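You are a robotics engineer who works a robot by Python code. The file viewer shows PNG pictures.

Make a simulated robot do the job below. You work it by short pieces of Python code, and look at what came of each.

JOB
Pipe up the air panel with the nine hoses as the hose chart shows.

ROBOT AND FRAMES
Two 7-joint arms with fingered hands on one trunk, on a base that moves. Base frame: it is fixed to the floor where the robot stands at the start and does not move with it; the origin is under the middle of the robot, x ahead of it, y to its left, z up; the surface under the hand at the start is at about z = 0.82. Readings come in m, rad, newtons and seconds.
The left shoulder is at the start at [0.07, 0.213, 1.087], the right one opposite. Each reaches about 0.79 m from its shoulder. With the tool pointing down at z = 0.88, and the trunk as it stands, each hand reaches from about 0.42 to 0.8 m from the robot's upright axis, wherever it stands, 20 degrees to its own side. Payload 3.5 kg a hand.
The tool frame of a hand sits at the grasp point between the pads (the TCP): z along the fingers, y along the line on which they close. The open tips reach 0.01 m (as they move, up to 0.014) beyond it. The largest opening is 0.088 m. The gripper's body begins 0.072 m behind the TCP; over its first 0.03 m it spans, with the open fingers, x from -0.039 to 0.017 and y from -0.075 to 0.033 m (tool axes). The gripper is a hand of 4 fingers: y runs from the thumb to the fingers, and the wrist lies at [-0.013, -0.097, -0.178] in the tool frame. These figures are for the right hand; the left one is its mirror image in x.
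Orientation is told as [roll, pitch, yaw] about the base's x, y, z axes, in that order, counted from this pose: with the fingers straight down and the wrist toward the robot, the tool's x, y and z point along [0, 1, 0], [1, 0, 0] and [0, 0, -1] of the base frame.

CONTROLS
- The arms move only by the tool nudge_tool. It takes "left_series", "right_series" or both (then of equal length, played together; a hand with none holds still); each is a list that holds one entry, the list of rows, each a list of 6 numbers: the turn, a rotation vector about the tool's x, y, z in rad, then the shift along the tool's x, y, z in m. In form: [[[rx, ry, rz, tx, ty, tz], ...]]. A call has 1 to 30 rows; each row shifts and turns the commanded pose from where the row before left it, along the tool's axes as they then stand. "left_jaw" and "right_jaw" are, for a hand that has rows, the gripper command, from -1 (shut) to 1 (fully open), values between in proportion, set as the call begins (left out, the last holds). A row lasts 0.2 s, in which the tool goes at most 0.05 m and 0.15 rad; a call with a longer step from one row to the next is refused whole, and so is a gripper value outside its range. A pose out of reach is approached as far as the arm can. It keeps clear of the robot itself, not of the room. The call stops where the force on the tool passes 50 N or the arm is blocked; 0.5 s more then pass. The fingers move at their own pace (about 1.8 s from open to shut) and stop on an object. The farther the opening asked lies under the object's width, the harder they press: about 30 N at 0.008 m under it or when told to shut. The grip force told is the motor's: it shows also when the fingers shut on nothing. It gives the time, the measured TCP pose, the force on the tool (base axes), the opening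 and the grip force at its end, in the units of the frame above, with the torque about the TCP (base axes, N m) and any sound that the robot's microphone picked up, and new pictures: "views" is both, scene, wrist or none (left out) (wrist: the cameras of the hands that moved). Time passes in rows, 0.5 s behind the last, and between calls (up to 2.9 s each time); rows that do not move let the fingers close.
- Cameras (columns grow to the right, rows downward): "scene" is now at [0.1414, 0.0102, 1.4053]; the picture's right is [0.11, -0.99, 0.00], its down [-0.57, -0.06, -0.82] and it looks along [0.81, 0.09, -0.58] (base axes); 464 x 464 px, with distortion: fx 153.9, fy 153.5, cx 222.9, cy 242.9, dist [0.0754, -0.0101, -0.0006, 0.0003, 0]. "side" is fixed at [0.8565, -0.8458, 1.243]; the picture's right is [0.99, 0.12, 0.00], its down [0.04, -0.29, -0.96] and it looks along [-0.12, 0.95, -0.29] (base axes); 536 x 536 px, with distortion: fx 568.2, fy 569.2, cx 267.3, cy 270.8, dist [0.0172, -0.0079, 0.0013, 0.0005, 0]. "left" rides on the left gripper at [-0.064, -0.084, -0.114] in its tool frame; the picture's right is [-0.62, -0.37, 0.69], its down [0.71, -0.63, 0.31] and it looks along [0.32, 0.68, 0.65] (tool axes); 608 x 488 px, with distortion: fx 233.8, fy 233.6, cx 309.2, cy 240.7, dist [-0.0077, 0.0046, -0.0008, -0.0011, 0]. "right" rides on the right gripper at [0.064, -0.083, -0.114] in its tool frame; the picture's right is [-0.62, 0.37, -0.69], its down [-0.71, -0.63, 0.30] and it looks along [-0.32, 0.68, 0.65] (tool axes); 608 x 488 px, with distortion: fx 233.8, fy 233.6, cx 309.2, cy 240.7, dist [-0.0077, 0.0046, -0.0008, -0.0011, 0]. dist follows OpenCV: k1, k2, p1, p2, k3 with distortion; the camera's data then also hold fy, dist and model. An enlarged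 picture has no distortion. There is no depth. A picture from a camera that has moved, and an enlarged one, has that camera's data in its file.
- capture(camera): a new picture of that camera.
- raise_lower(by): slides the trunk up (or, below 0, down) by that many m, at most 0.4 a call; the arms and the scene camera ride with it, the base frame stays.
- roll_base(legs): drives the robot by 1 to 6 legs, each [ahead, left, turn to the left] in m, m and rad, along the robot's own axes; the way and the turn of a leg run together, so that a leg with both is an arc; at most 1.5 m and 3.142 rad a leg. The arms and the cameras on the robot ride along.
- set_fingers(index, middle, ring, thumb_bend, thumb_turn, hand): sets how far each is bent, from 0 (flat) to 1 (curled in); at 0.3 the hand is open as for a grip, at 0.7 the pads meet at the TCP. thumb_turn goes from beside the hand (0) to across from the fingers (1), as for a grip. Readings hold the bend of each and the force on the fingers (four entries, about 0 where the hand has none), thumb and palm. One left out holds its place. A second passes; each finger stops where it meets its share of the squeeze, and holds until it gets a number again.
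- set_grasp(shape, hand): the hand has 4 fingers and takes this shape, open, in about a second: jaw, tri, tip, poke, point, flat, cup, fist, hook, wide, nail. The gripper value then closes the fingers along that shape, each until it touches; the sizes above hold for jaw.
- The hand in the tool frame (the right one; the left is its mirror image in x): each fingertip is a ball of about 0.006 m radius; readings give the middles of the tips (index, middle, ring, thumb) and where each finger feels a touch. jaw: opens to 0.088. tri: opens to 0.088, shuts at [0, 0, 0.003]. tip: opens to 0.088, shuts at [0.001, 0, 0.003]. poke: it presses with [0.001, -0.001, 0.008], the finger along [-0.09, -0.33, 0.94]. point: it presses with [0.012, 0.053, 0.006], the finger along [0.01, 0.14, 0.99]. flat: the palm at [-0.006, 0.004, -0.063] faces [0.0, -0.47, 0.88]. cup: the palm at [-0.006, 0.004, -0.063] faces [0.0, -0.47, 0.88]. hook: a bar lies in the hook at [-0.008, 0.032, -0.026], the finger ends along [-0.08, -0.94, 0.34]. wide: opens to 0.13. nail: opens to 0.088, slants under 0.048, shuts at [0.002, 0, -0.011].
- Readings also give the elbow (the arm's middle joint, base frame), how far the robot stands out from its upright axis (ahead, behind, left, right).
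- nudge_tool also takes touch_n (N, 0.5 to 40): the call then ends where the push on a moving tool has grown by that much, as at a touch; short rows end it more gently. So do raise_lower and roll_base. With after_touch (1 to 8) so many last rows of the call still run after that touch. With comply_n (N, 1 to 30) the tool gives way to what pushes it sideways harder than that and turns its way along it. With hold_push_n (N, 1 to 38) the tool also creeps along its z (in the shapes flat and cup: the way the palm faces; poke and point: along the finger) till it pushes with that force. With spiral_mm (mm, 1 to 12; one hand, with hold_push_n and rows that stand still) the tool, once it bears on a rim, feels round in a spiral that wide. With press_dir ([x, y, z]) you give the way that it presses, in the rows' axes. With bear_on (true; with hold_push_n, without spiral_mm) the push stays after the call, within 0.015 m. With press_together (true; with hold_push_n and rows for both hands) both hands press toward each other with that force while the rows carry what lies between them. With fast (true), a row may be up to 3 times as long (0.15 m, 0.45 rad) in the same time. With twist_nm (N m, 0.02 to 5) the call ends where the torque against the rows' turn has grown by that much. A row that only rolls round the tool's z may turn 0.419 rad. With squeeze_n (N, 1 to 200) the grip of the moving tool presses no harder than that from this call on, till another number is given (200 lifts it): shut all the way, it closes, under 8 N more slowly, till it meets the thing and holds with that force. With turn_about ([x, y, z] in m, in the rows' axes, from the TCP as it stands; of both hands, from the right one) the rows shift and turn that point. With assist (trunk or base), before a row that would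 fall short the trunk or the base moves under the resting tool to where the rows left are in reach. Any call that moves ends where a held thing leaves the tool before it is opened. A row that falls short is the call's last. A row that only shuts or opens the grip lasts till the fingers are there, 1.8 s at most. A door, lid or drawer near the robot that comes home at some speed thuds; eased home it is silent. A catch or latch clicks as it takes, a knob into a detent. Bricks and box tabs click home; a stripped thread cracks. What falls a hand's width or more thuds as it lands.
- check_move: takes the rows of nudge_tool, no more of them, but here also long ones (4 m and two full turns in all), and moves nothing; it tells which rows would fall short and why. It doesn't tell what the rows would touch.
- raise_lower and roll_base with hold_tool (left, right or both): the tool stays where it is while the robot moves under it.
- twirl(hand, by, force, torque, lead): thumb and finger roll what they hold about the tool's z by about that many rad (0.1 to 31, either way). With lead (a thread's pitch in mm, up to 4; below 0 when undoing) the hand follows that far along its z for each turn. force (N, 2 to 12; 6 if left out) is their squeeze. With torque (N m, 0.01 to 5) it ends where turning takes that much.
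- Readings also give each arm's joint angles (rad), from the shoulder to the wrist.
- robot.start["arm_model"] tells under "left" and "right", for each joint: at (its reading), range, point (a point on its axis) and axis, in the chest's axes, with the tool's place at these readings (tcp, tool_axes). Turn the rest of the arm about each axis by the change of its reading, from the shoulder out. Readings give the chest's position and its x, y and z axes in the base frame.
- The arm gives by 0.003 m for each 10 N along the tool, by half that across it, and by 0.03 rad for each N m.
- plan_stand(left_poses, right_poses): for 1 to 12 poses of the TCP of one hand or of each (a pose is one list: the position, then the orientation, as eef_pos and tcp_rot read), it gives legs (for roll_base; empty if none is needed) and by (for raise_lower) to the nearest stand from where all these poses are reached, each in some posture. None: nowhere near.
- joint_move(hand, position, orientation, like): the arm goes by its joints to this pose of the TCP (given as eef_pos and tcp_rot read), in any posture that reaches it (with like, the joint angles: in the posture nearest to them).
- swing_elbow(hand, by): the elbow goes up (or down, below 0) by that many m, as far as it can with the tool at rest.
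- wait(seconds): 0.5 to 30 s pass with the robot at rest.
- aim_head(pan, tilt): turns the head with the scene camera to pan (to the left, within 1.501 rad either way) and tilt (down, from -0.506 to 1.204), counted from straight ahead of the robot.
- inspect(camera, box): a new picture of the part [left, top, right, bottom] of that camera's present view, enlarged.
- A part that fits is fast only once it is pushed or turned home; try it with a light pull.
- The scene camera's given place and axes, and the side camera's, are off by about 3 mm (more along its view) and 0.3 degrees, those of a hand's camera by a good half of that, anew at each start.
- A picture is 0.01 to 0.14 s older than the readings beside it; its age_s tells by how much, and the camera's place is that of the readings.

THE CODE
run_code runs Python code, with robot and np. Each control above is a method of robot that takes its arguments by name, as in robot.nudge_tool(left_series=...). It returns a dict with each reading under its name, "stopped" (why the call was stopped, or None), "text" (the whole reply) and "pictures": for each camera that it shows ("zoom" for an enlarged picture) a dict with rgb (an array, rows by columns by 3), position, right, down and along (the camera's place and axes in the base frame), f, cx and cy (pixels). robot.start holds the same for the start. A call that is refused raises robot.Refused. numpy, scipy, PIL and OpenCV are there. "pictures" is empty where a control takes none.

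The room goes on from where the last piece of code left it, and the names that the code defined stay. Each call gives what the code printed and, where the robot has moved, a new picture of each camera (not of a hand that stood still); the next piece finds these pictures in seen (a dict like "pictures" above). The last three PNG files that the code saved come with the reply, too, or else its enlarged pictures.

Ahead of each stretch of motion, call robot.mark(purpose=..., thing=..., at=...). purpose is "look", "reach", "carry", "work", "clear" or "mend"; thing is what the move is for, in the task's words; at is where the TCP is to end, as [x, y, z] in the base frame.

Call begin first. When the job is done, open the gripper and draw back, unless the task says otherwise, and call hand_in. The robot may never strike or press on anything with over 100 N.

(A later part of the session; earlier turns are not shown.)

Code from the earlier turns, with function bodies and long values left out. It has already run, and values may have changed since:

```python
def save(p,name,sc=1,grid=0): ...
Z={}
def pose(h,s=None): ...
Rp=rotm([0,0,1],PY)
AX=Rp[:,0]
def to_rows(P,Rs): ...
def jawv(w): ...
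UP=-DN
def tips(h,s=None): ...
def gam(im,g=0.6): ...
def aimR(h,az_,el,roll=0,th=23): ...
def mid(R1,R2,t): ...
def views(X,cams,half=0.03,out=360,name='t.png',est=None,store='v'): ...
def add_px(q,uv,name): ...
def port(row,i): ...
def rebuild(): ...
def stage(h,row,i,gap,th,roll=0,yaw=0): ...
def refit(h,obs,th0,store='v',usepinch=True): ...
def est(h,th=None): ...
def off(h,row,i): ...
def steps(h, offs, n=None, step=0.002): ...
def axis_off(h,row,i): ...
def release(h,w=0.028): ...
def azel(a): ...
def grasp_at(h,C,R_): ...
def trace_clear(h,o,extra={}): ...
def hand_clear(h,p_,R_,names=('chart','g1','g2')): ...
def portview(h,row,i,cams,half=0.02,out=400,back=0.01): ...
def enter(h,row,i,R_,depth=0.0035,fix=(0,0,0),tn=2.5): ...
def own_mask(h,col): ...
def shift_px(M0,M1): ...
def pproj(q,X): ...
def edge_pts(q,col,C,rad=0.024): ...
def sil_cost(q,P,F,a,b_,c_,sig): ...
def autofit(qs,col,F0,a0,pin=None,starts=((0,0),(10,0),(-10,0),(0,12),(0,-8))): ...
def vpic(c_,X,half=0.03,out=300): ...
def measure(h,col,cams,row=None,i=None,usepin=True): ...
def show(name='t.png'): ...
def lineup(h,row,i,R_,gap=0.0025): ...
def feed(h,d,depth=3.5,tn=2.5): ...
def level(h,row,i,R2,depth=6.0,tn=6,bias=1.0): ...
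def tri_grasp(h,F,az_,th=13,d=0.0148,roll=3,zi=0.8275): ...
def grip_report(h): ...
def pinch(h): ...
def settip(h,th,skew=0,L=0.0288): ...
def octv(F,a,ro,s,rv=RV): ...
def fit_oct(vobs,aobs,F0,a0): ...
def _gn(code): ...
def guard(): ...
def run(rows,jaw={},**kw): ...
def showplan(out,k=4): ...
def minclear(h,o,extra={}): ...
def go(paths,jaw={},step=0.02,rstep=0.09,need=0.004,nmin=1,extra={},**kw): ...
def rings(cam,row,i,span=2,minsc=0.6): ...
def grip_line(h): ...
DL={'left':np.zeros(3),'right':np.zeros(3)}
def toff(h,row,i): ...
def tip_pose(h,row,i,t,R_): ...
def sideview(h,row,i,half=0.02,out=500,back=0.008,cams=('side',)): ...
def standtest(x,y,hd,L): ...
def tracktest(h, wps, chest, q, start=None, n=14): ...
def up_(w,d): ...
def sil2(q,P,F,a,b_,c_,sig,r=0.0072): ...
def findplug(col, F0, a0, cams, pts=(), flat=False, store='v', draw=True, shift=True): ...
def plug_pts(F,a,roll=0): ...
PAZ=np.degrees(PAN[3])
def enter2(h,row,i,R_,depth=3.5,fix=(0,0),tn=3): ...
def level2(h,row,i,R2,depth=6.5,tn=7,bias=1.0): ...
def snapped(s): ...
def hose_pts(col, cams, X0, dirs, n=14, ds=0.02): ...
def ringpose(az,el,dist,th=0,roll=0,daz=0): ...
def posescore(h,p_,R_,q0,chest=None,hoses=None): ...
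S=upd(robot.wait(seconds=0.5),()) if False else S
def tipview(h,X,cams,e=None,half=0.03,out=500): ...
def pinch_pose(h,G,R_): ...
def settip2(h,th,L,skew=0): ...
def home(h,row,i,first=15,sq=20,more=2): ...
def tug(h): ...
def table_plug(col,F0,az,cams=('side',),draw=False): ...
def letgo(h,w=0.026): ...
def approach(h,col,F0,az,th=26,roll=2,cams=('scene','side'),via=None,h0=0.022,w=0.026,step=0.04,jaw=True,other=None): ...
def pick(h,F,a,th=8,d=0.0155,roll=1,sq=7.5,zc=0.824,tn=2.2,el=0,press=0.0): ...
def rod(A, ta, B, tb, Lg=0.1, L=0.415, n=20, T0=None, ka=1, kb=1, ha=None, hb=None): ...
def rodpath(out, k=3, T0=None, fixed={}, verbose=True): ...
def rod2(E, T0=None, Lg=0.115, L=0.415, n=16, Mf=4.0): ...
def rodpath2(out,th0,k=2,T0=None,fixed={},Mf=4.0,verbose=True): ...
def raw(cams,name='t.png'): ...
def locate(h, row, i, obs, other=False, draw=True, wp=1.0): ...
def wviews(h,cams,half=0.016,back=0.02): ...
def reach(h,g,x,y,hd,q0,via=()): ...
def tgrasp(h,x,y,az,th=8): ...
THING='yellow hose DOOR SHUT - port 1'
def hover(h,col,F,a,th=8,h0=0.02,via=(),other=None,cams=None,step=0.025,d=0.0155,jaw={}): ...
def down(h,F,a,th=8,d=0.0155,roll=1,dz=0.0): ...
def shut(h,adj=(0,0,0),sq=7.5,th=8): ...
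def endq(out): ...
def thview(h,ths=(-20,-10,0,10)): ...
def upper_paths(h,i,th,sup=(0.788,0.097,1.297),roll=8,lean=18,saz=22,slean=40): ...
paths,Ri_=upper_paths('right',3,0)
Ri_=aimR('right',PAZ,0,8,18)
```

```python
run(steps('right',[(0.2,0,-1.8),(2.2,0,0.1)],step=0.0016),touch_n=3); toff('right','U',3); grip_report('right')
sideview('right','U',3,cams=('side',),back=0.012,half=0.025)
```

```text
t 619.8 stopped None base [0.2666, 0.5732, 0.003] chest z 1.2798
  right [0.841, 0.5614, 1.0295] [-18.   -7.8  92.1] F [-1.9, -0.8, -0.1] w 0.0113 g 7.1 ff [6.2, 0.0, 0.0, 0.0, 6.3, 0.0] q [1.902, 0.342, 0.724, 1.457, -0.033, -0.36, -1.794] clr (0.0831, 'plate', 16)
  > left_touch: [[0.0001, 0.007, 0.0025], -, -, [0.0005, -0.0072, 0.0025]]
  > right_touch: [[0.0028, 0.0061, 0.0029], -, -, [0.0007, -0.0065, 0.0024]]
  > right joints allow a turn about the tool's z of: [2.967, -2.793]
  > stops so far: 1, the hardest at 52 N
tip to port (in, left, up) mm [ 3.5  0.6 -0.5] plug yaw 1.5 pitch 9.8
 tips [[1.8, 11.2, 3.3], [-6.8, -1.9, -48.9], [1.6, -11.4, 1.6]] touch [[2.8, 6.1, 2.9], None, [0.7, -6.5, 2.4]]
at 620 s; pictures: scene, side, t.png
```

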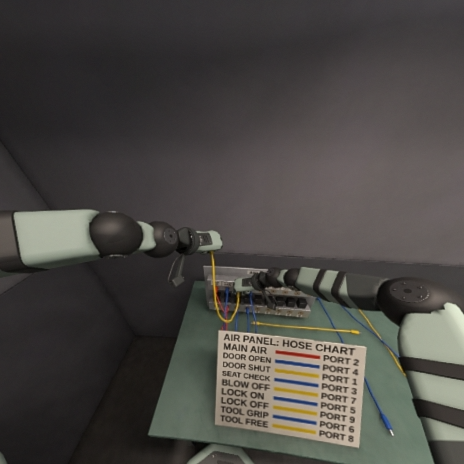

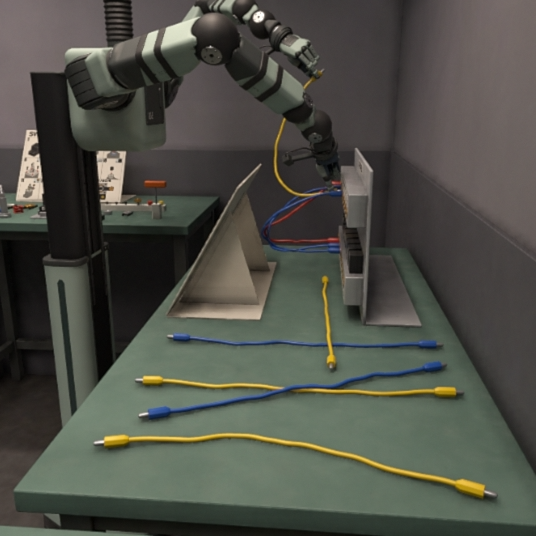

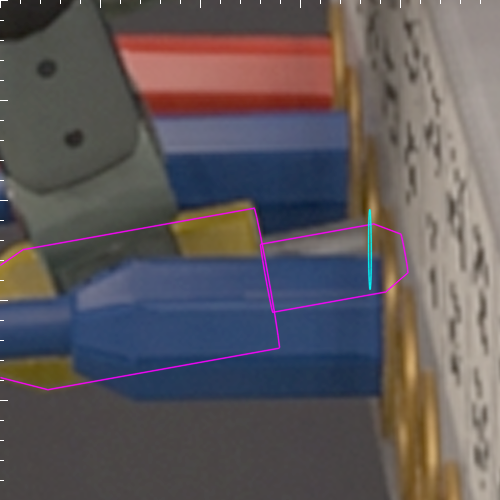

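```python
def finish(h,row,i,R2):
    s=level2(h,row,i,R2); d=toff(h,row,i); f_=Rp.T@np.array(S[h+'_contact_force']); ok=False
    if not s['stopped'] and d[0]>0.0035: ok=home(h,row,i)
    sideview(h,row,i,cams=('side',),back=0.012,half=0.025); return ok
finish('right','U',3,aimR('right',PAZ,0,8,29))
```

```text
t 621.5 stopped None base [0.2666, 0.5732, 0.003] chest z 1.2798
  right [0.842, 0.5613, 1.0333] [-28.9  -8.2  91.6] F [-3.8, 0.4, -1.3] w 0.0113 g 7.3 ff [6.4, 0.1, 0.0, 0.0, 6.4, 0.0] q [1.918, 0.398, 0.724, 1.609, -0.068, -0.108, -1.929] clr (0.1042, 'chart', 16)
  > left_touch: [[-0.0001, 0.0061, 0.0028], -, -, [0.0, -0.0063, 0.0035]]
  > right_touch: [[0.0016, 0.0058, 0.0023], -, -, [0.0014, -0.0069, 0.0023]]
  > right joints allow a turn about the tool's z of: [2.967, -1.745]
  > stops so far: 1, the hardest at 52 N
tip to port (in, left, up) mm [ 5.6 -0.2 -1.6] plug yaw -0.0 pitch -0.0
tip to port (in, left, up) mm [ 5.6 -0.2 -1.6] plug yaw -0.0 pitch -0.0
t 624.2 stopped None base [0.2664, 0.5732, 0.003] chest z 1.2788
  right [0.8488, 0.5619, 1.0352] [-28.2  -8.3  92.1] F [-18.4, -0.9, -1.3] w 0.0098 g 19.9 ff [19.0, 0.1, 0.0, 0.0, 21.6, 0.0] q [1.899, 0.374, 0.726, 1.536, -0.072, -0.168, -1.915] clr (0.0994, 'plate', 16)
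  > left_touch: [[-0.0002, 0.0069, 0.0036], -, -, [-0.0001, -0.0071, 0.003]]
  > right_touch: [[0.0008, 0.0064, 0.0033], -, -, [0.004, -0.0066, 0.0022]]
  > right joints allow a turn about the tool's z of: [3.142, -1.745]
  > stops so far: 1, the hardest at 52 N
t 625.1 stopped None base [0.2666, 0.5732, 0.003] chest z 1.2792
  right [0.8521, 0.562, 1.0345] [-28.3  -8.1  92.4] F [-21.9, -2.8, 1.5] w 0.0106 g 20.0 ff [18.6, 0.1, 3.5, 0.1, 22.4, 0.0] q [1.895, 0.367, 0.726, 1.517, -0.073, -0.182, -1.915] clr (0.0966, 'plate', 16)
  > left_touch: [[0.0004, 0.0073, 0.0032], -, -, [-0.0003, -0.0074, 0.003]]
  > right_touch: [[0.001, 0.0058, 0.0032], -, [-0.0284, 0.0142, -0.0268], [0.0074, -0.0076, 0.002]]
  > right joints allow a turn about the tool's z of: [3.142, -1.92]
  > stops so far: 1, the hardest at 52 N
t 625.9 stopped None base [0.2665, 0.5732, 0.003] chest z 1.2788
  right [0.8526, 0.5623, 1.0346] [-28.4  -8.1  92.6] F [-27.9, -4.1, 0.2] w 0.0106 g 19.7 ff [18.0, 0.0, 8.1, 0.0, 22.8, 0.1] q [1.89, 0.36, 0.726, 1.501, -0.077, -0.192, -1.916] clr (0.0951, 'plate', 16)
  > left_touch: [[0.0002, 0.0068, 0.0023], -, -, [-0.0001, -0.0069, 0.0037]]
  > right_touch: [[0.0009, 0.0066, 0.003], -, [-0.0286, 0.0134, -0.0272], [0.0075, -0.007, 0.0017]]
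  > right joints allow a turn about the tool's z of: [3.491, -1.92]
  > stops so far: 1, the hardest at 52 N
 tips [[1.1, 7.6, 1.8], [-6.8, -1.9, -48.9], [8.4, -10.2, 1.7]] touch [[0.9, 6.6, 3.0], None, [7.5, -7.0, 1.7]]
no snap
at 626 s; pictures: scene, right, left, side, t.png
```

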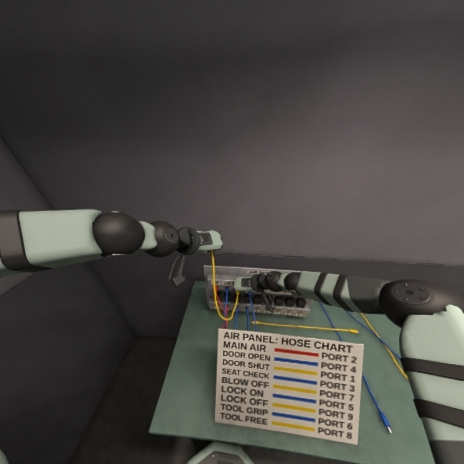

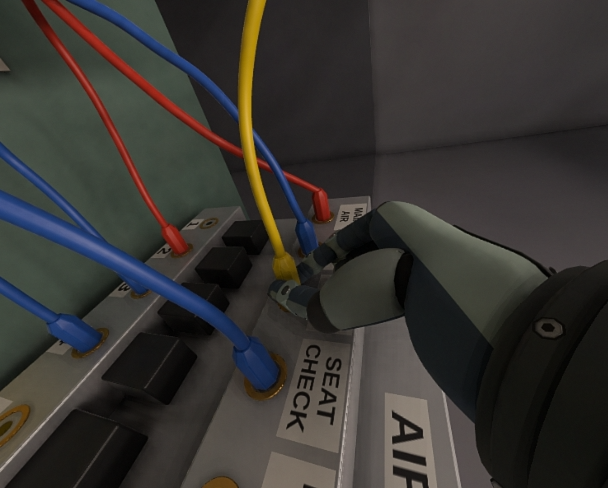

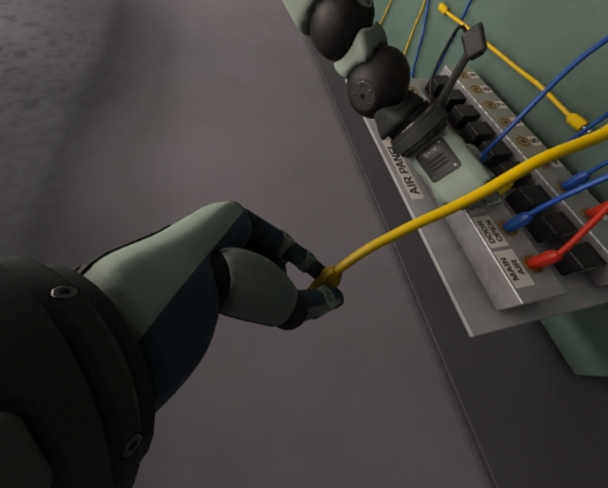

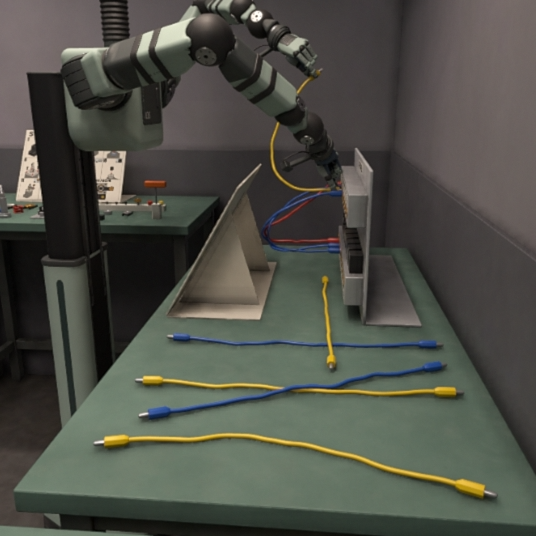

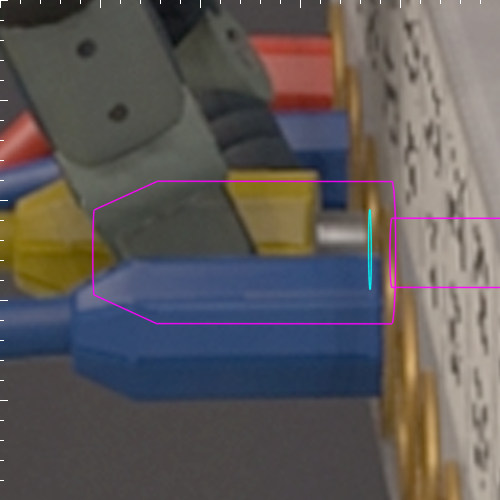

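```python
robot.mark(purpose='mend',thing=THING,at=(port('U',3)-AX*0.026).tolist())
run(steps('right',[(-17,-0.8,0)],step=0.003),squeeze_n=10); grip_report('right')
sideview('right','U',3,cams=('side','right'),back=0.012,half=0.025)
print(Rp.T@(pinch('right')-port('U',3))*1000)
```

```text
t 627.4 stopped None base [0.2668, 0.5733, 0.003] chest z 1.2796
  right [0.8516, 0.563, 1.0353] [-28.8  -8.1  91.9] F [-5.9, -1.6, 0.6] w 0.0112 g 10.3 ff [10.1, 0.1, 0.0, 0.0, 10.7, 0.1] q [1.913, 0.382, 0.719, 1.566, -0.079, -0.14, -1.918] clr (0.1007, 'plate', 16)
  > left_touch: [[-0.0008, 0.0072, 0.0028], -, -, [-0.001, -0.0071, 0.0026]]
  > right_touch: [[0.0012, 0.0058, 0.0035], -, -, [0.0049, -0.0069, 0.0018]]
  > right joints allow a turn about the tool's z of: [2.967, -1.745]
  > stops so far: 1, the hardest at 52 N
 tips [[0.9, 9.7, 3.2], [-6.8, -1.9, -48.9], [5.7, -10.9, 1.7]] touch [[1.2, 5.8, 3.5], None, [4.9, -6.9, 1.8]]
[-14.3848   1.2766   0.2114]
at 627 s; pictures: scene, left, side, t.png
```

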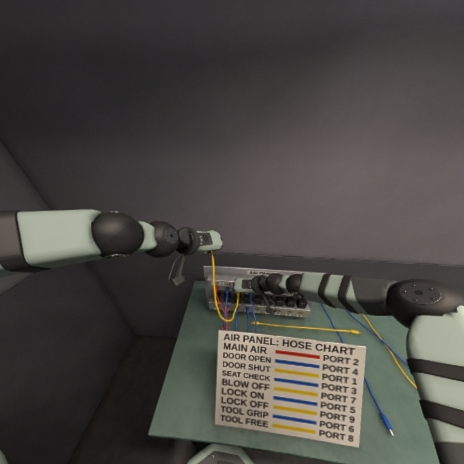

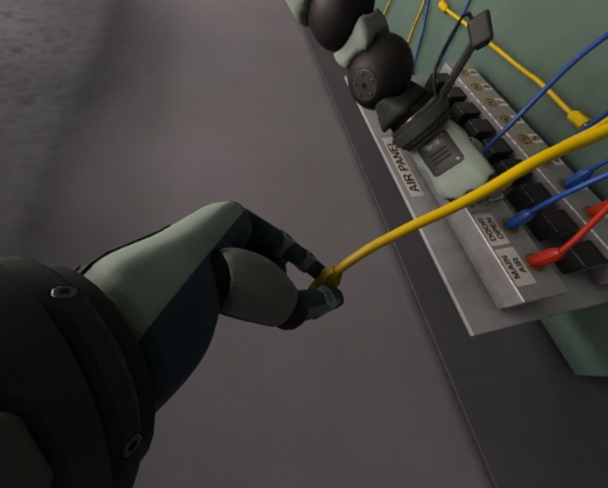

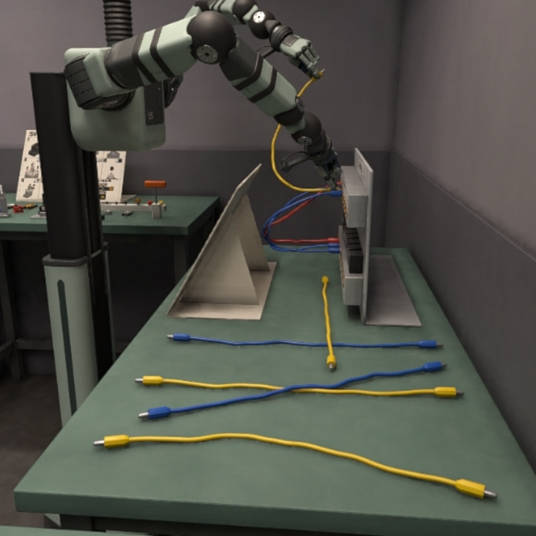

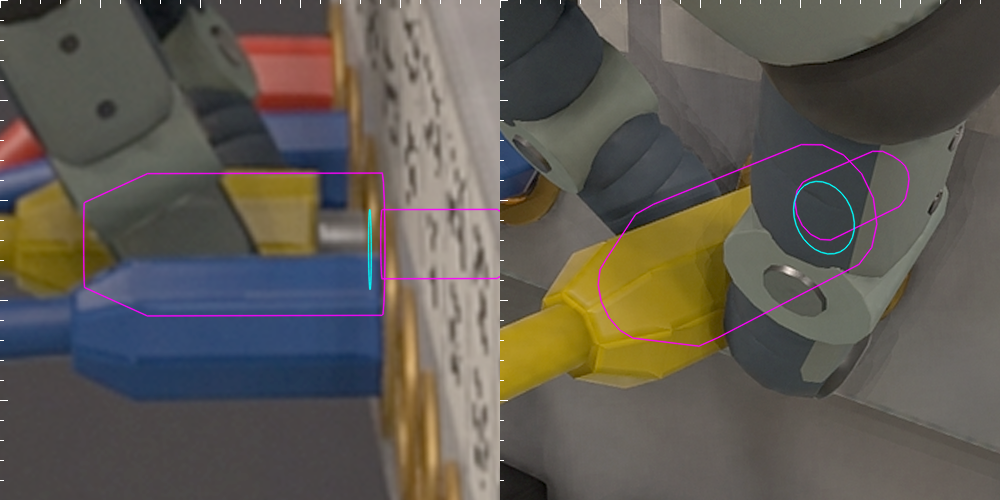

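```python
p_,R_=pose('right'); Rn=aimR('right',PAZ+7,0,8,29); g_=grasp_at('right',port('U',3)-AX*0.0228+UP*0.0003-DL['right'],Rn)
P=[p_+AX*0.0044,p_,p_]+[p_+(g_[0]-p_)*t for t in (0.33,0.67,1)]; Rs=[R_]*3+[mid(R_,Rn,t) for t in (0.33,0.67,1)]
run({'right':to_rows(np.array(P),Rs)},{'right':jawv(0.022)})
print(Rp.T@(pinch('right')-port('U',3))*1000); grip_report('right')
tipview('right',port('U',3)-AX*0.02,['side','right'],half=0.025)
```

```text
t 628.8 stopped None base [0.2666, 0.5732, 0.003] chest z 1.2784
  right [0.8372, 0.5592, 1.0348] [-29.3  -8.3  98.3] F [-0.2, -0.2, -0.7] w 0.0219 g 0.0 ff [0.0, 0.0, 0.0, 0.0, 0.1, 0.0] q [1.923, 0.405, 0.689, 1.587, -0.129, -0.222, -2.0] clr (0.1003, 'plate', 16)
  > left_touch: [[0.0006, 0.0074, 0.0033], -, -, [-0.0006, -0.0072, 0.0029]]
  > right joints allow a turn about the tool's z of: [2.967, -1.745]
  > stops so far: 1, the hardest at 52 N
[-26.2432  -2.1884   0.261 ]
 tips [[0.0, 16.1, 2.7], [-6.6, -4.2, -43.8], [1.5, -17.6, 3.7]] touch [None, None, None]
at 629 s; pictures: scene, right, side, t.png
```

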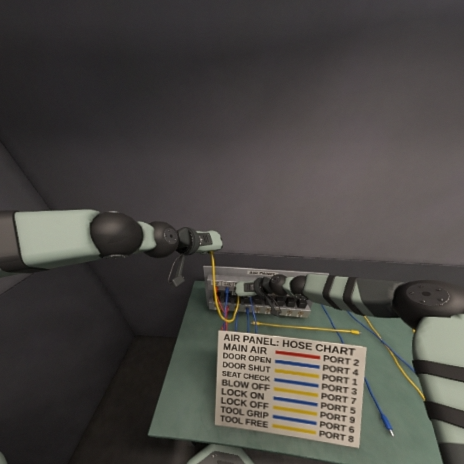

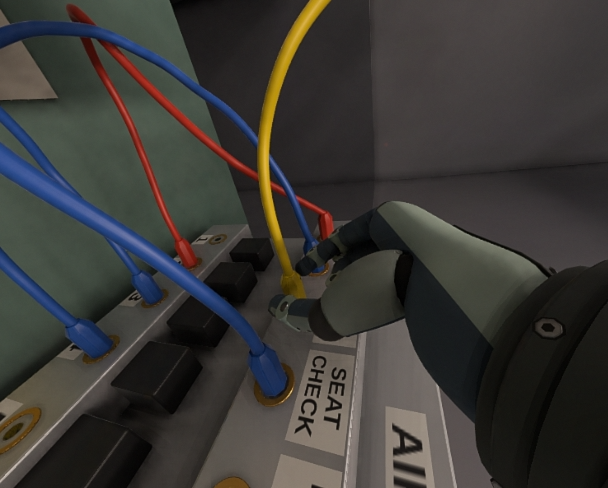

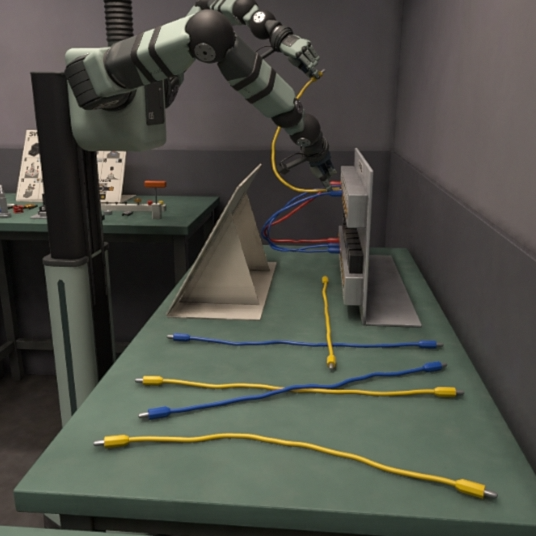

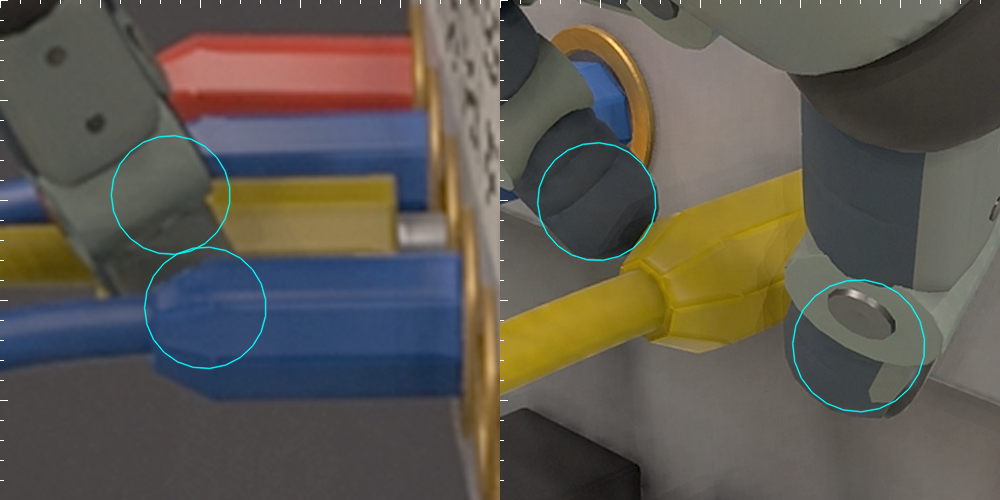

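```python
r_=steps('right',[(3,1.5,0)],step=0.002); r_['right']+=[[0.0]*6]*3
run(r_,{'right':-1},squeeze_n=18); grip_report('right'); print(Rp.T@(pinch('right')-port('U',3))*1000, Rp.T@np.array(S['right_contact_force']))
robot.mark(purpose='work',thing=THING,at=(port('U',3)-AX*0.018).tolist())
f_=Rp.T@np.array(S['right_contact_force'])
s=run(steps('right',[(13,-1.0+f_[1]*0.25,f_[2]*0.25)],step=0.002),touch_n=22); grip_report('right')
sideview('right','U',3,cams=('side',),back=0.012,half=0.025)
```

```text
t 630.3 stopped None base [0.2666, 0.5732, 0.003] chest z 1.2784
  right [0.8396, 0.5594, 1.0341] [-29.3  -8.3  98.4] F [-0.6, -1.2, 1.1] w 0.0078 g 8.0 ff [12.3, 0.1, 0.0, 0.1, 12.3, 0.0] q [1.92, 0.396, 0.691, 1.567, -0.127, -0.23, -1.995] clr (0.0973, 'plate', 16)
  > left_mean force: [0.13, -0.07, -0.12]
  > left_touch: [[0.0001, 0.0067, 0.0029], -, -, [-0.0003, -0.0072, 0.0027]]
  > right_mean force: [-0.41, -0.81, 0.47]
  > right_touch: [[0.0009, 0.0071, 0.0037], -, -, [0.0003, -0.0075, 0.0037]]
  > right joints allow a turn about the tool's z of: [2.967, -1.745]
  > stops so far: 1, the hardest at 52 N
 tips [[0.8, 10.1, 2.9], [-6.8, -3.1, -43.6], [1.6, -10.1, 1.8]] touch [[0.9, 7.1, 3.7], None, [0.3, -7.5, 3.7]]
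[-24.7173  -1.4935   0.1849] [-0.6364 -1.1811  1.1   ]
t 631.9 stopped None base [0.2664, 0.5732, 0.003] chest z 1.2785
  right [0.8431, 0.5609, 1.0347] [-28.8  -8.4  98.7] F [-14.6, -0.6, 3.4] w 0.0076 g 17.9 ff [17.3, 0.0, 0.0, 0.1, 17.5, 0.1] q [1.901, 0.379, 0.695, 1.51, -0.133, -0.281, -1.983] clr (0.0922, 'plate', 16)
  > left_touch: [[0.0, 0.0067, 0.0024], -, -, [0.0002, -0.0074, 0.0031]]
  > right_touch: [[0.0002, 0.0067, 0.004], -, -, [0.0033, -0.0061, 0.004]]
  > right joints allow a turn about the tool's z of: [3.142, -1.745]
  > stops so far: 1, the hardest at 52 N
 tips [[1.1, 9.0, 3.1], [-7.4, -2.3, -49.4], [3.0, -8.8, 1.8]] touch [[0.2, 6.7, 4.0], None, [3.3, -6.1, 4.0]]
at 632 s; pictures: scene, right, side, t.png
```

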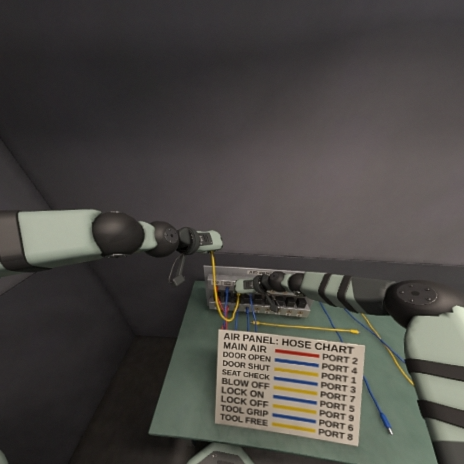

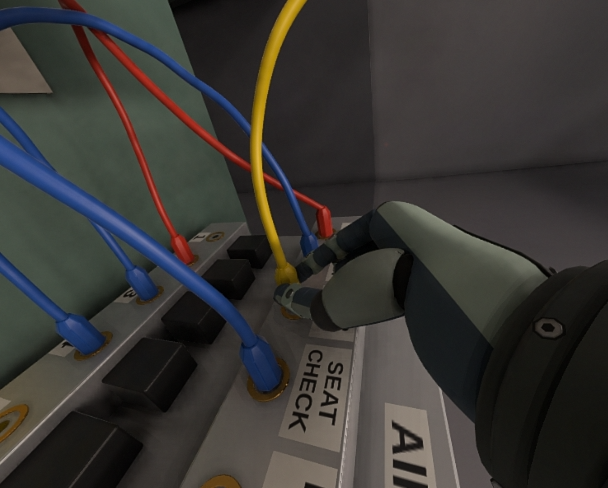

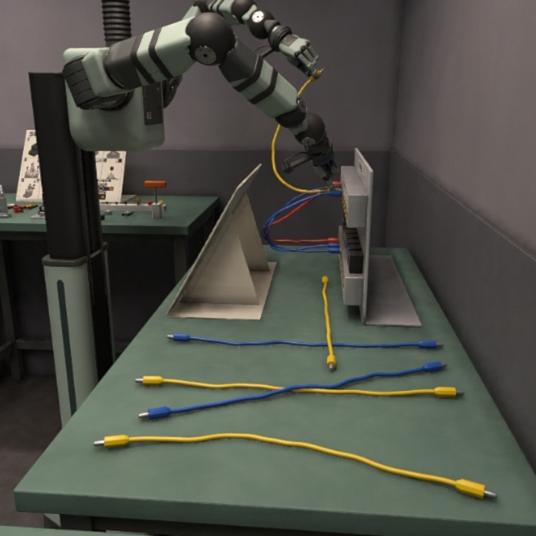

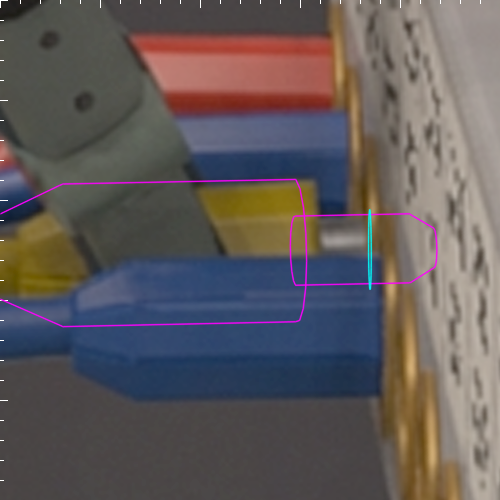

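```python
s=run(steps('right',[(1,-0.2,1.3),(4,0,0)],step=0.0017)); grip_report('right'); print(snapped(s))
sideview('right','U',3,cams=('side',),back=0.012,half=0.025)
```

```text
t 633.0 stopped None base [0.2666, 0.5732, 0.003] chest z 1.2797
  right [0.847, 0.5608, 1.0373] [-28.6  -8.4  98.8] F [-17.4, -1.9, 3.4] w 0.0078 g 18.3 ff [17.6, 0.0, 0.0, 0.0, 18.4, 0.0] q [1.895, 0.372, 0.696, 1.484, -0.134, -0.3, -1.977] clr (0.0893, 'plate', 16)
  > left_touch: [[0.0005, 0.0075, 0.0023], -, -, [-0.0006, -0.0068, 0.0033]]
  > right_touch: [[0.0022, 0.0054, 0.0042], -, -, [0.0054, -0.0055, 0.0036]]
  > right joints allow a turn about the tool's z of: [3.316, -1.745]
  > stops so far: 1, the hardest at 52 N
 tips [[1.1, 9.0, 3.1], [-7.4, -2.3, -49.4], [6.9, -9.7, 2.1]] touch [[2.2, 5.4, 4.2], None, [5.4, -5.5, 3.6]]
False
at 633 s; pictures: scene, right, side, t.png
```

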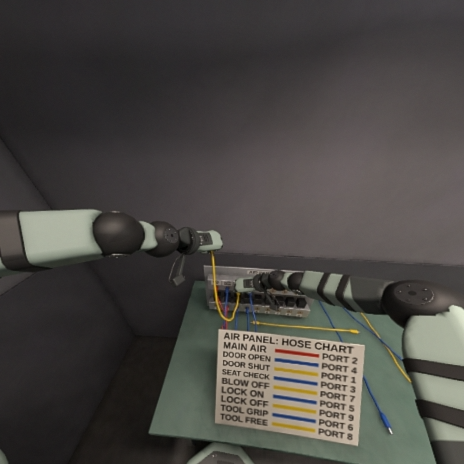

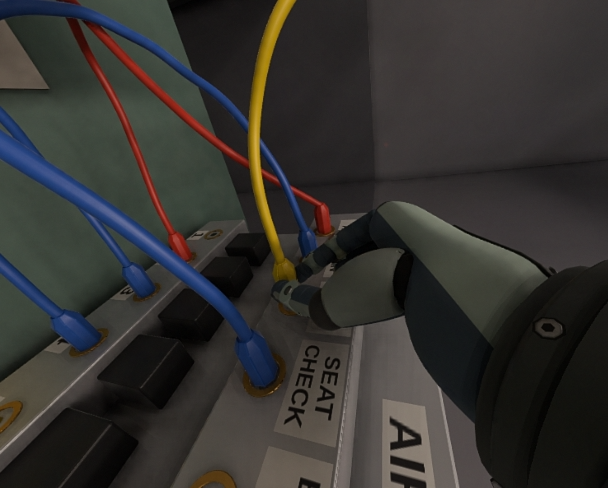

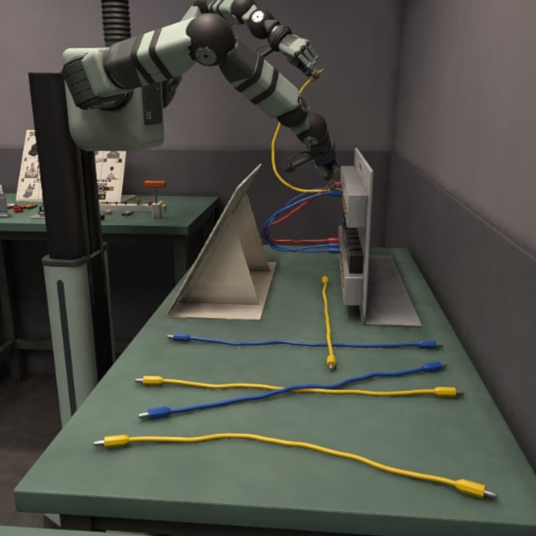

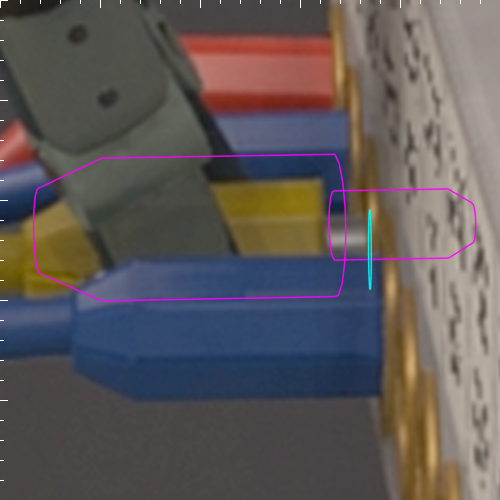

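```python
robot.mark(purpose='mend',thing=THING,at=(port('U',3)-AX*0.03).tolist())
Rn=aimR('right',PAZ+6,0,8,42); g_=grasp_at('right',port('U',3)+Rp@np.array([-0.0292,-0.0008,-0.0009]),Rn)
print(posescore('right',*g_,np.array(S['right_joint angles']))[:5])
run(steps('right',[(-12,-0.3,0)],step=0.003),squeeze_n=10)
p_,R_=pose('right'); f_=np.array(S['right_contact_force']); pc=p_-f_*np.array([0.00065,0.0003,0.0003])
P=[pc,p_]+[p_+(g_[0]-p_)*t for t in (0.25,0.5,0.75,1)]; Rs=[R_]*2+[mid(R_,Rn,t) for t in (0.25,0.5,0.75,1)]
run({'right':to_rows(np.array(P),Rs)},{'right':jawv(0.021)})
print(Rp.T@(pinch('right')-port('U',3))*1000); grip_report('right')
tipview('right',port('U',3)-AX*0.024,['side','right'],half=0.025)
```

```text
(3.090292958747449e-06, (0.0293, 'up', 25), 0.198, 9.0, 0.82)
t 634.4 stopped None base [0.2668, 0.5732, 0.003] chest z 1.278
  right [0.8467, 0.5602, 1.0365] [-29.3  -8.3  98.4] F [-1.9, 0.0, 1.3] w 0.0083 g 10.1 ff [9.9, 0.1, 0.1, 0.1, 8.0, 0.0] q [1.916, 0.387, 0.688, 1.536, -0.136, -0.257, -1.986] clr (0.0917, 'plate', 16)
  > left_touch: [[-0.0004, 0.0071, 0.0027], -, -, [0.0006, -0.0075, 0.0027]]
  > right_touch: [[0.0018, 0.0073, 0.0036], -, -, [0.0048, -0.0059, 0.0041]]
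  > right joints allow a turn about the tool's z of: [3.142, -1.745]
  > stops so far: 1, the hardest at 52 N
t 635.9 stopped None base [0.2666, 0.5732, 0.003] chest z 1.278
  right [0.8306, 0.5579, 1.0317] [-42.1  -7.8  97.5] F [-0.1, 0.3, 0.4] w 0.0225 g 0.0 ff [0.0, 0.0, 0.1, 0.1, 0.1, 0.1] q [1.904, 0.459, 0.661, 1.752, -0.232, 0.075, -2.206] clr (0.0632, 'chart', 16)
  > left_touch: [[-0.0007, 0.0073, 0.0037], -, -, [-0.0006, -0.0071, 0.0031]]
  > right joints allow a turn about the tool's z of: [3.142, -1.745]
  > stops so far: 1, the hardest at 52 N
[-31.6679  -2.3173  -1.1789]
 tips [[-0.5, 17.2, 3.8], [-7.9, -2.8, -41.8], [-0.6, -16.5, 1.6]] touch [None, None, None]
at 636 s; pictures: scene, right, left, side, t.png
```

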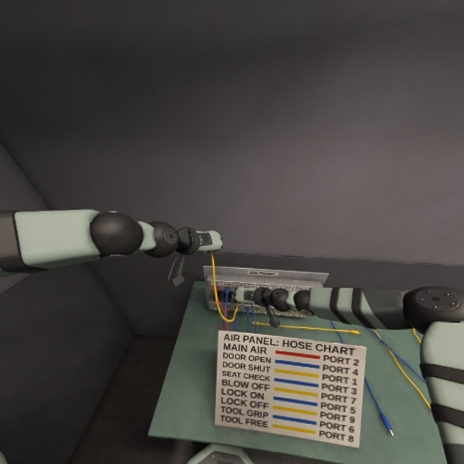

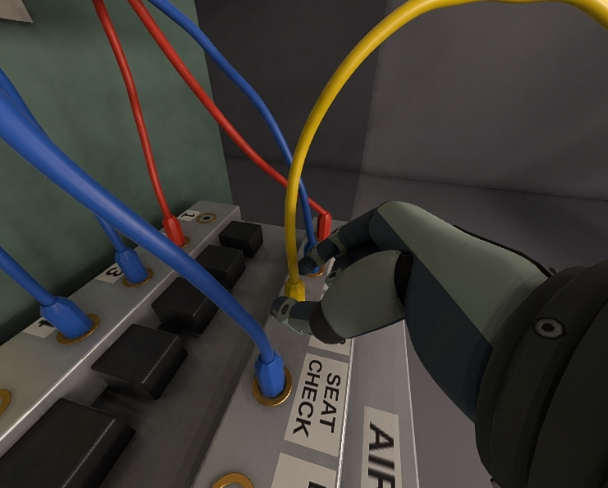

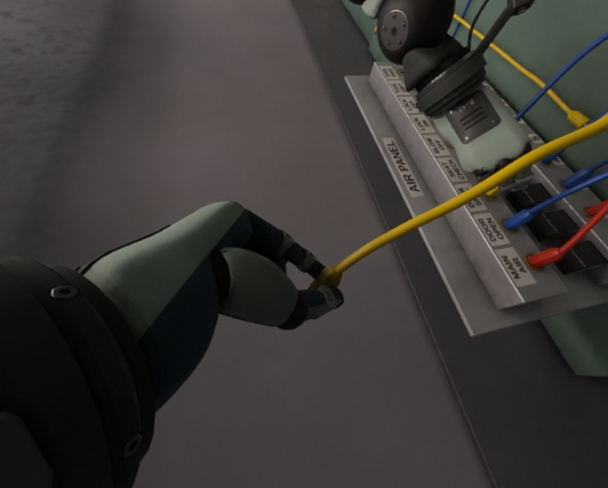

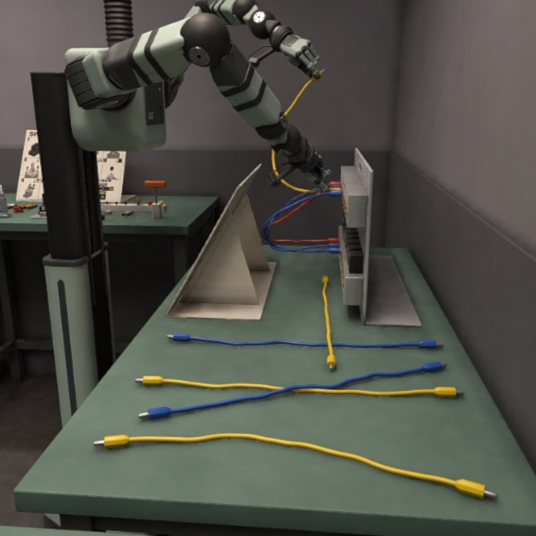

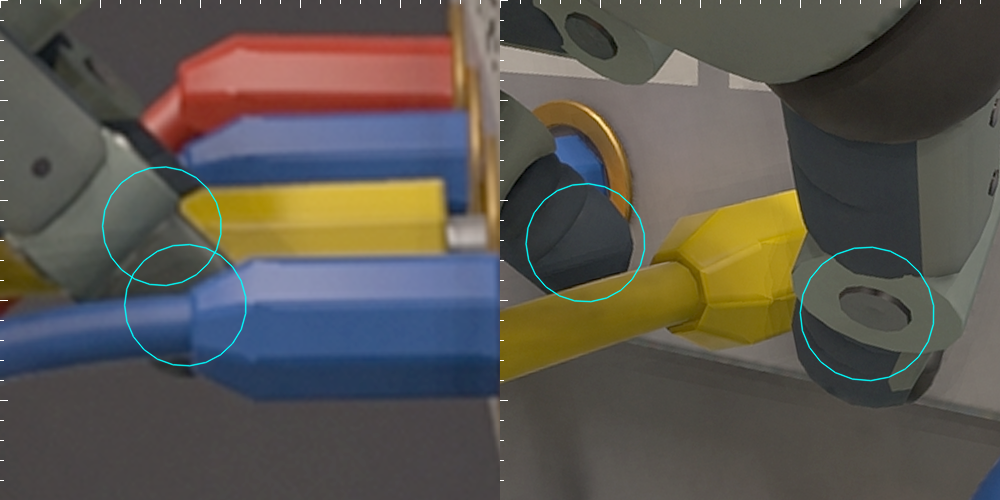

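```python
r_=steps('right',[(0.8,0.3,0.2)],step=0.002); r_['right']+=[[0.0]*6]*4
run(r_,{'right':-1},squeeze_n=18); grip_report('right'); f_=Rp.T@np.array(S['right_contact_force']); print(Rp.T@(pinch('right')-port('U',3))*1000, f_)
robot.mark(purpose='work',thing=THING,at=(port('U',3)-AX*0.027).tolist())
s=run(steps('right',[(16,-0.5+f_[1]*0.25,f_[2]*0.25)],step=0.002),touch_n=25); grip_report('right'); print(snapped(s))
sideview('right','U',3,cams=('side',),back=0.016,half=0.025)
```

```text
t 637.8 stopped None base [0.2666, 0.5732, 0.003] chest z 1.278
  right [0.8313, 0.5594, 1.0331] [-42.1  -7.8  97.6] F [-2.2, 0.2, 2.2] w 0.0076 g 5.1 ff [5.6, 0.0, 0.0, 0.0, 4.6, 0.0] q [1.904, 0.457, 0.661, 1.745, -0.232, 0.07, -2.201] clr (0.0644, 'chart', 16)
  > left_mean force: [-0.21, -0.06, -0.25]
  > left_touch: [[-0.0009, 0.0065, 0.0026], -, -, [-0.0007, -0.0062, 0.0033]]
  > right_mean force: [-1.43, 1.06, 1.76]
  > right_touch: [[0.0, 0.0062, 0.0048], -, -, [0.0005, -0.0064, 0.0045]]
  > right joints allow a turn about the tool's z of: [3.142, -1.745]
  > stops so far: 1, the hardest at 52 N
 tips [[1.1, 9.9, 4.1], [-7.0, -2.6, -43.4], [0.9, -10.5, 2.5]] touch [[0.0, 6.2, 4.8], None, [0.5, -6.4, 4.5]]
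[-31.6243  -1.3501  -1.3376] [-2.1929  0.2672  2.2   ]
t 640.1 stopped None base [0.2666, 0.5732, 0.003] chest z 1.2794
  right [0.8421, 0.5603, 1.0353] [-41.7  -7.8  97.7] F [-10.6, -1.0, 5.6] w 0.0069 g 11.1 ff [11.0, 0.0, 0.1, 0.0, 10.4, 0.0] q [1.894, 0.436, 0.668, 1.679, -0.232, 0.021, -2.178] clr (0.0755, 'chart', 16)
  > left_touch: [[-0.0015, 0.0074, 0.0044], -, -, [-0.0011, -0.0054, 0.0031]]
  > right_touch: [[0.0022, 0.0068, 0.005], -, -, [0.0025, -0.0055, 0.004]]
  > right joints allow a turn about the tool's z of: [3.491, -1.745]
  > stops so far: 1, the hardest at 52 N
 tips [[2.1, 10.4, 3.7], [-7.0, -2.6, -43.4], [2.5, -9.5, 2.1]] touch [[2.2, 6.8, 5.0], None, [2.5, -5.5, 4.0]]
False
at 640 s; pictures: scene, right, side, t.png
```

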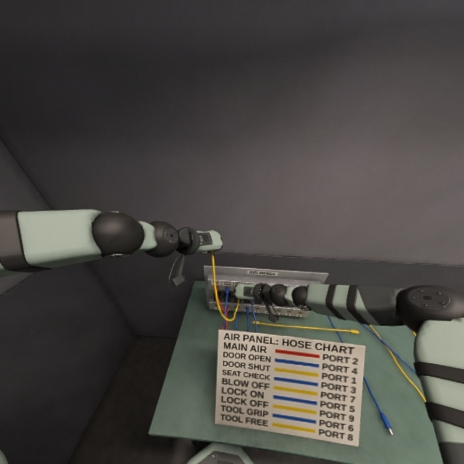

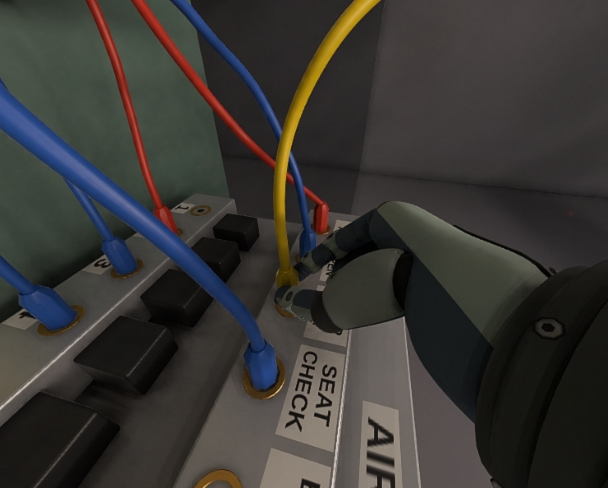

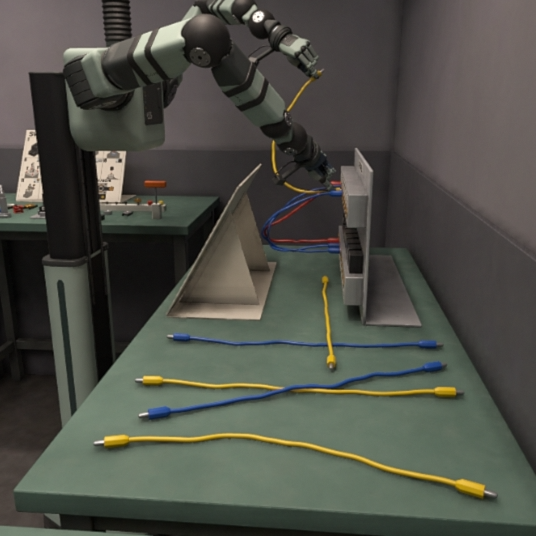

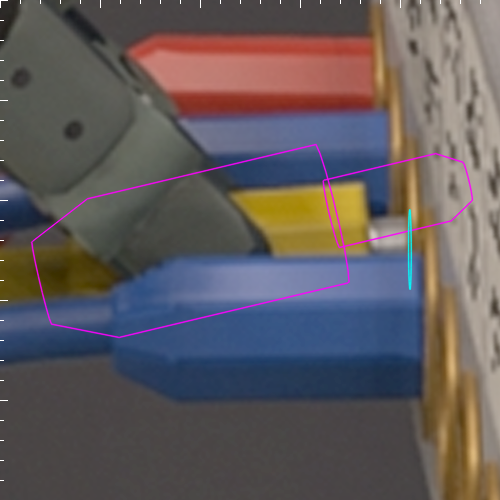

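```python
X_=port('U',3)-AX*0.024
views(X_,['side','right','left'],half=0.018,out=600,name=None,store='w')
L=[]
for c in ('side','right','left'):
    im=gam(Z['w_'+c]['rgb'],0.6).copy()
    for k in range(0,600,20): im[:4+4*(k%100==0),k]=255; im[k,:4+4*(k%100==0)]=255
    L.append(im)
save(np.hstack(L),'a.png'); rings('right','U',3); print(Rp.T@(pinch('right')-port('U',3))*1000)
```

```text
rings right U4(0.4,-1.2|0.66) L1(0.6,-0.8|0.76) L3(0.4,-0.2|0.64) L4(0.6,-0.2|0.65)
[-22.1402  -0.0945   0.394 ]
at 640 s; pictures: a.png
```

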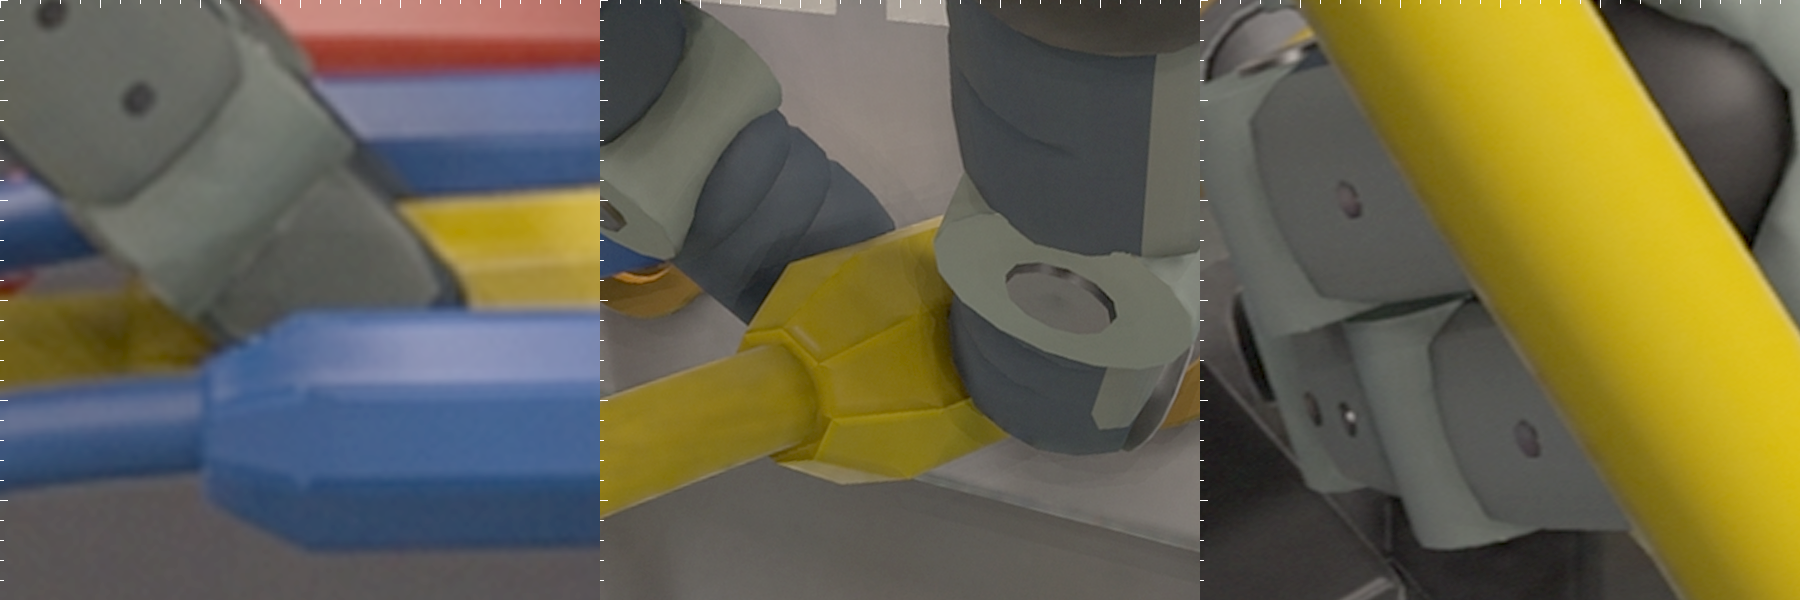

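```python
qr_=Z['w_right']; qs2=Z['v_side']
F0_=port('U',3)-AX*0.0042
Ff,af,ro=fit_oct([(qr_,np.array(u),-0.0235) for u in ((187,264),(307,322),(342,408),(310,478))]+[(qs2,np.array((363,182)),0.0),(qs2,np.array((366,224)),0.0)],[(qr_,np.array((178,405)),-0.0298),(qs2,np.array((368,252)),0.0)],F0_,AX)
print(Rp.T@(Ff-port('U',3))*1000,azel(af),ro)
T_=tips('right')[[0,3]]
for t in T_:
    d=t-Ff; s_=d@af; d=Rp.T@(d-s_*af)*1000; print('tip s %.1f left %.1f up %.1f  angle %.1f'%(s_*1000,d[1],d[2],np.degrees(np.arctan2(d[2],abs(d[1])))))
V=(octv(Ff,af,ro,0)-Ff)@Rp*1000; print(np.sort(np.degrees(np.arctan2(V[:,2],-V[:,1]))).round(0))
```

```text
rms 0.71 rv 7.80
[-3.3669 -3.3483  0.6651] (-10.0, 9.1) 1.6964262071850043
tip s -21.1 left 8.9 up 3.9  angle 23.8
tip s -16.6 left -10.0 up 1.5  angle 8.3
[-155. -109.  -64.  -21.   25.   71.  116.  159.]
at 640 s; pictures: none, as the robot has not moved
```

```python
robot.mark(purpose='mend',thing=THING,at=(port('U',3)-AX*0.024).tolist())
Rn=aimR('right',PAZ+5,0,0,40); g_=grasp_at('right',port('U',3)+Rp@np.array([-0.0212,-0.0005,-0.0018]),Rn)
run(steps('right',[(-7.5,-0.2,0.5)],step=0.003))
p_,R_=pose('right'); f_=np.array(S['right_contact_force']); pc=p_-f_*np.array([0.0006,0.0003,0.0003])
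P=[pc,p_]+[p_+(g_[0]-p_)*t for t in (0.33,0.67,1)]; Rs=[R_]*2+[mid(R_,Rn,t) for t in (0.33,0.67,1)]
run({'right':to_rows(np.array(P),Rs)},{'right':jawv(0.021)})
d_=Rp.T@(pinch('right')-port('U',3))*1000; print(d_)
e_=np.array([-21.2,-0.5,-1.8])-d_
r_=steps('right',[tuple(e_*0.7)],step=0.002); r_['right']+=[[0.0]*6]*4
run(r_,{'right':-1},squeeze_n=26); grip_report('right'); f_=Rp.T@np.array(S['right_contact_force']); print(Rp.T@(pinch('right')-port('U',3))*1000, f_)
tipview('right',port('U',3)-AX*0.02,['side','right'],half=0.025)
```

```text
t 641.2 stopped None base [0.2667, 0.5732, 0.003] chest z 1.2797
  right [0.8409, 0.5602, 1.035] [-41.9  -8.   97.5] F [-2.4, 1.2, 3.0] w 0.007 g 18.1 ff [17.0, 0.0, 0.0, 0.0, 14.6, 0.1] q [1.901, 0.443, 0.665, 1.707, -0.234, 0.045, -2.185] clr (0.0726, 'chart', 16)
  > left_touch: [[-0.0014, 0.0074, 0.0037], -, -, [-0.001, -0.006, 0.0022]]
  > right_touch: [[0.0018, 0.0061, 0.0043], -, -, [0.0008, -0.0065, 0.0026]]
  > right joints allow a turn about the tool's z of: [3.316, -1.745]
  > stops so far: 1, the hardest at 52 N
t 642.5 stopped None base [0.2666, 0.5732, 0.003] chest z 1.2782
  right [0.8394, 0.5581, 1.0313] [-40.    0.1  96.8] F [-0.2, -0.2, -0.4] w 0.0235 g 0.0 ff [0.0, 0.0, 0.1, 0.0, 0.0, 0.1] q [1.969, 0.368, 0.667, 1.716, -0.079, 0.065, -2.128] clr (0.0838, 'chart', 16)
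  > left_touch: [[-0.0008, 0.0067, 0.0047], -, -, [-0.0013, -0.0059, 0.0026]]
  > right joints allow a turn about the tool's z of: [2.967, -1.571]
  > stops so far: 1, the hardest at 52 N
[-23.2916  -3.2739  -1.5748]
t 644.2 stopped None base [0.2666, 0.5732, 0.003] chest z 1.2783
  right [0.841, 0.5603, 1.0312] [-40.    0.1  96.8] F [1.3, -2.2, 0.2] w 0.0071 g 26.3 ff [24.3, 0.0, 0.0, 0.0, 25.8, 0.0] q [1.965, 0.361, 0.668, 1.705, -0.079, 0.063, -2.124] clr (0.0847, 'chart', 16)
  > left_mean force: [-0.19, 0.01, -0.17]
  > left_touch: [[-0.0013, 0.0073, 0.0027], -, -, [-0.0011, -0.0065, 0.0033]]
  > right_mean force: [0.03, -0.99, 0.13]
  > right_touch: [[0.0012, 0.0071, 0.0032], -, -, [0.0003, -0.0069, 0.003]]
  > right joints allow a turn about the tool's z of: [2.967, -1.571]
  > stops so far: 1, the hardest at 52 N
 tips [[1.6, 9.2, 3.2], [-7.3, -3.5, -45.6], [-1.1, -9.5, 2.2]] touch [[1.2, 7.1, 3.2], None, [0.3, -6.9, 3.0]]
[-21.7975  -1.0394  -2.3348] [ 1.2321 -2.2387  0.2   ]
at 644 s; pictures: scene, right, side, t.png
```

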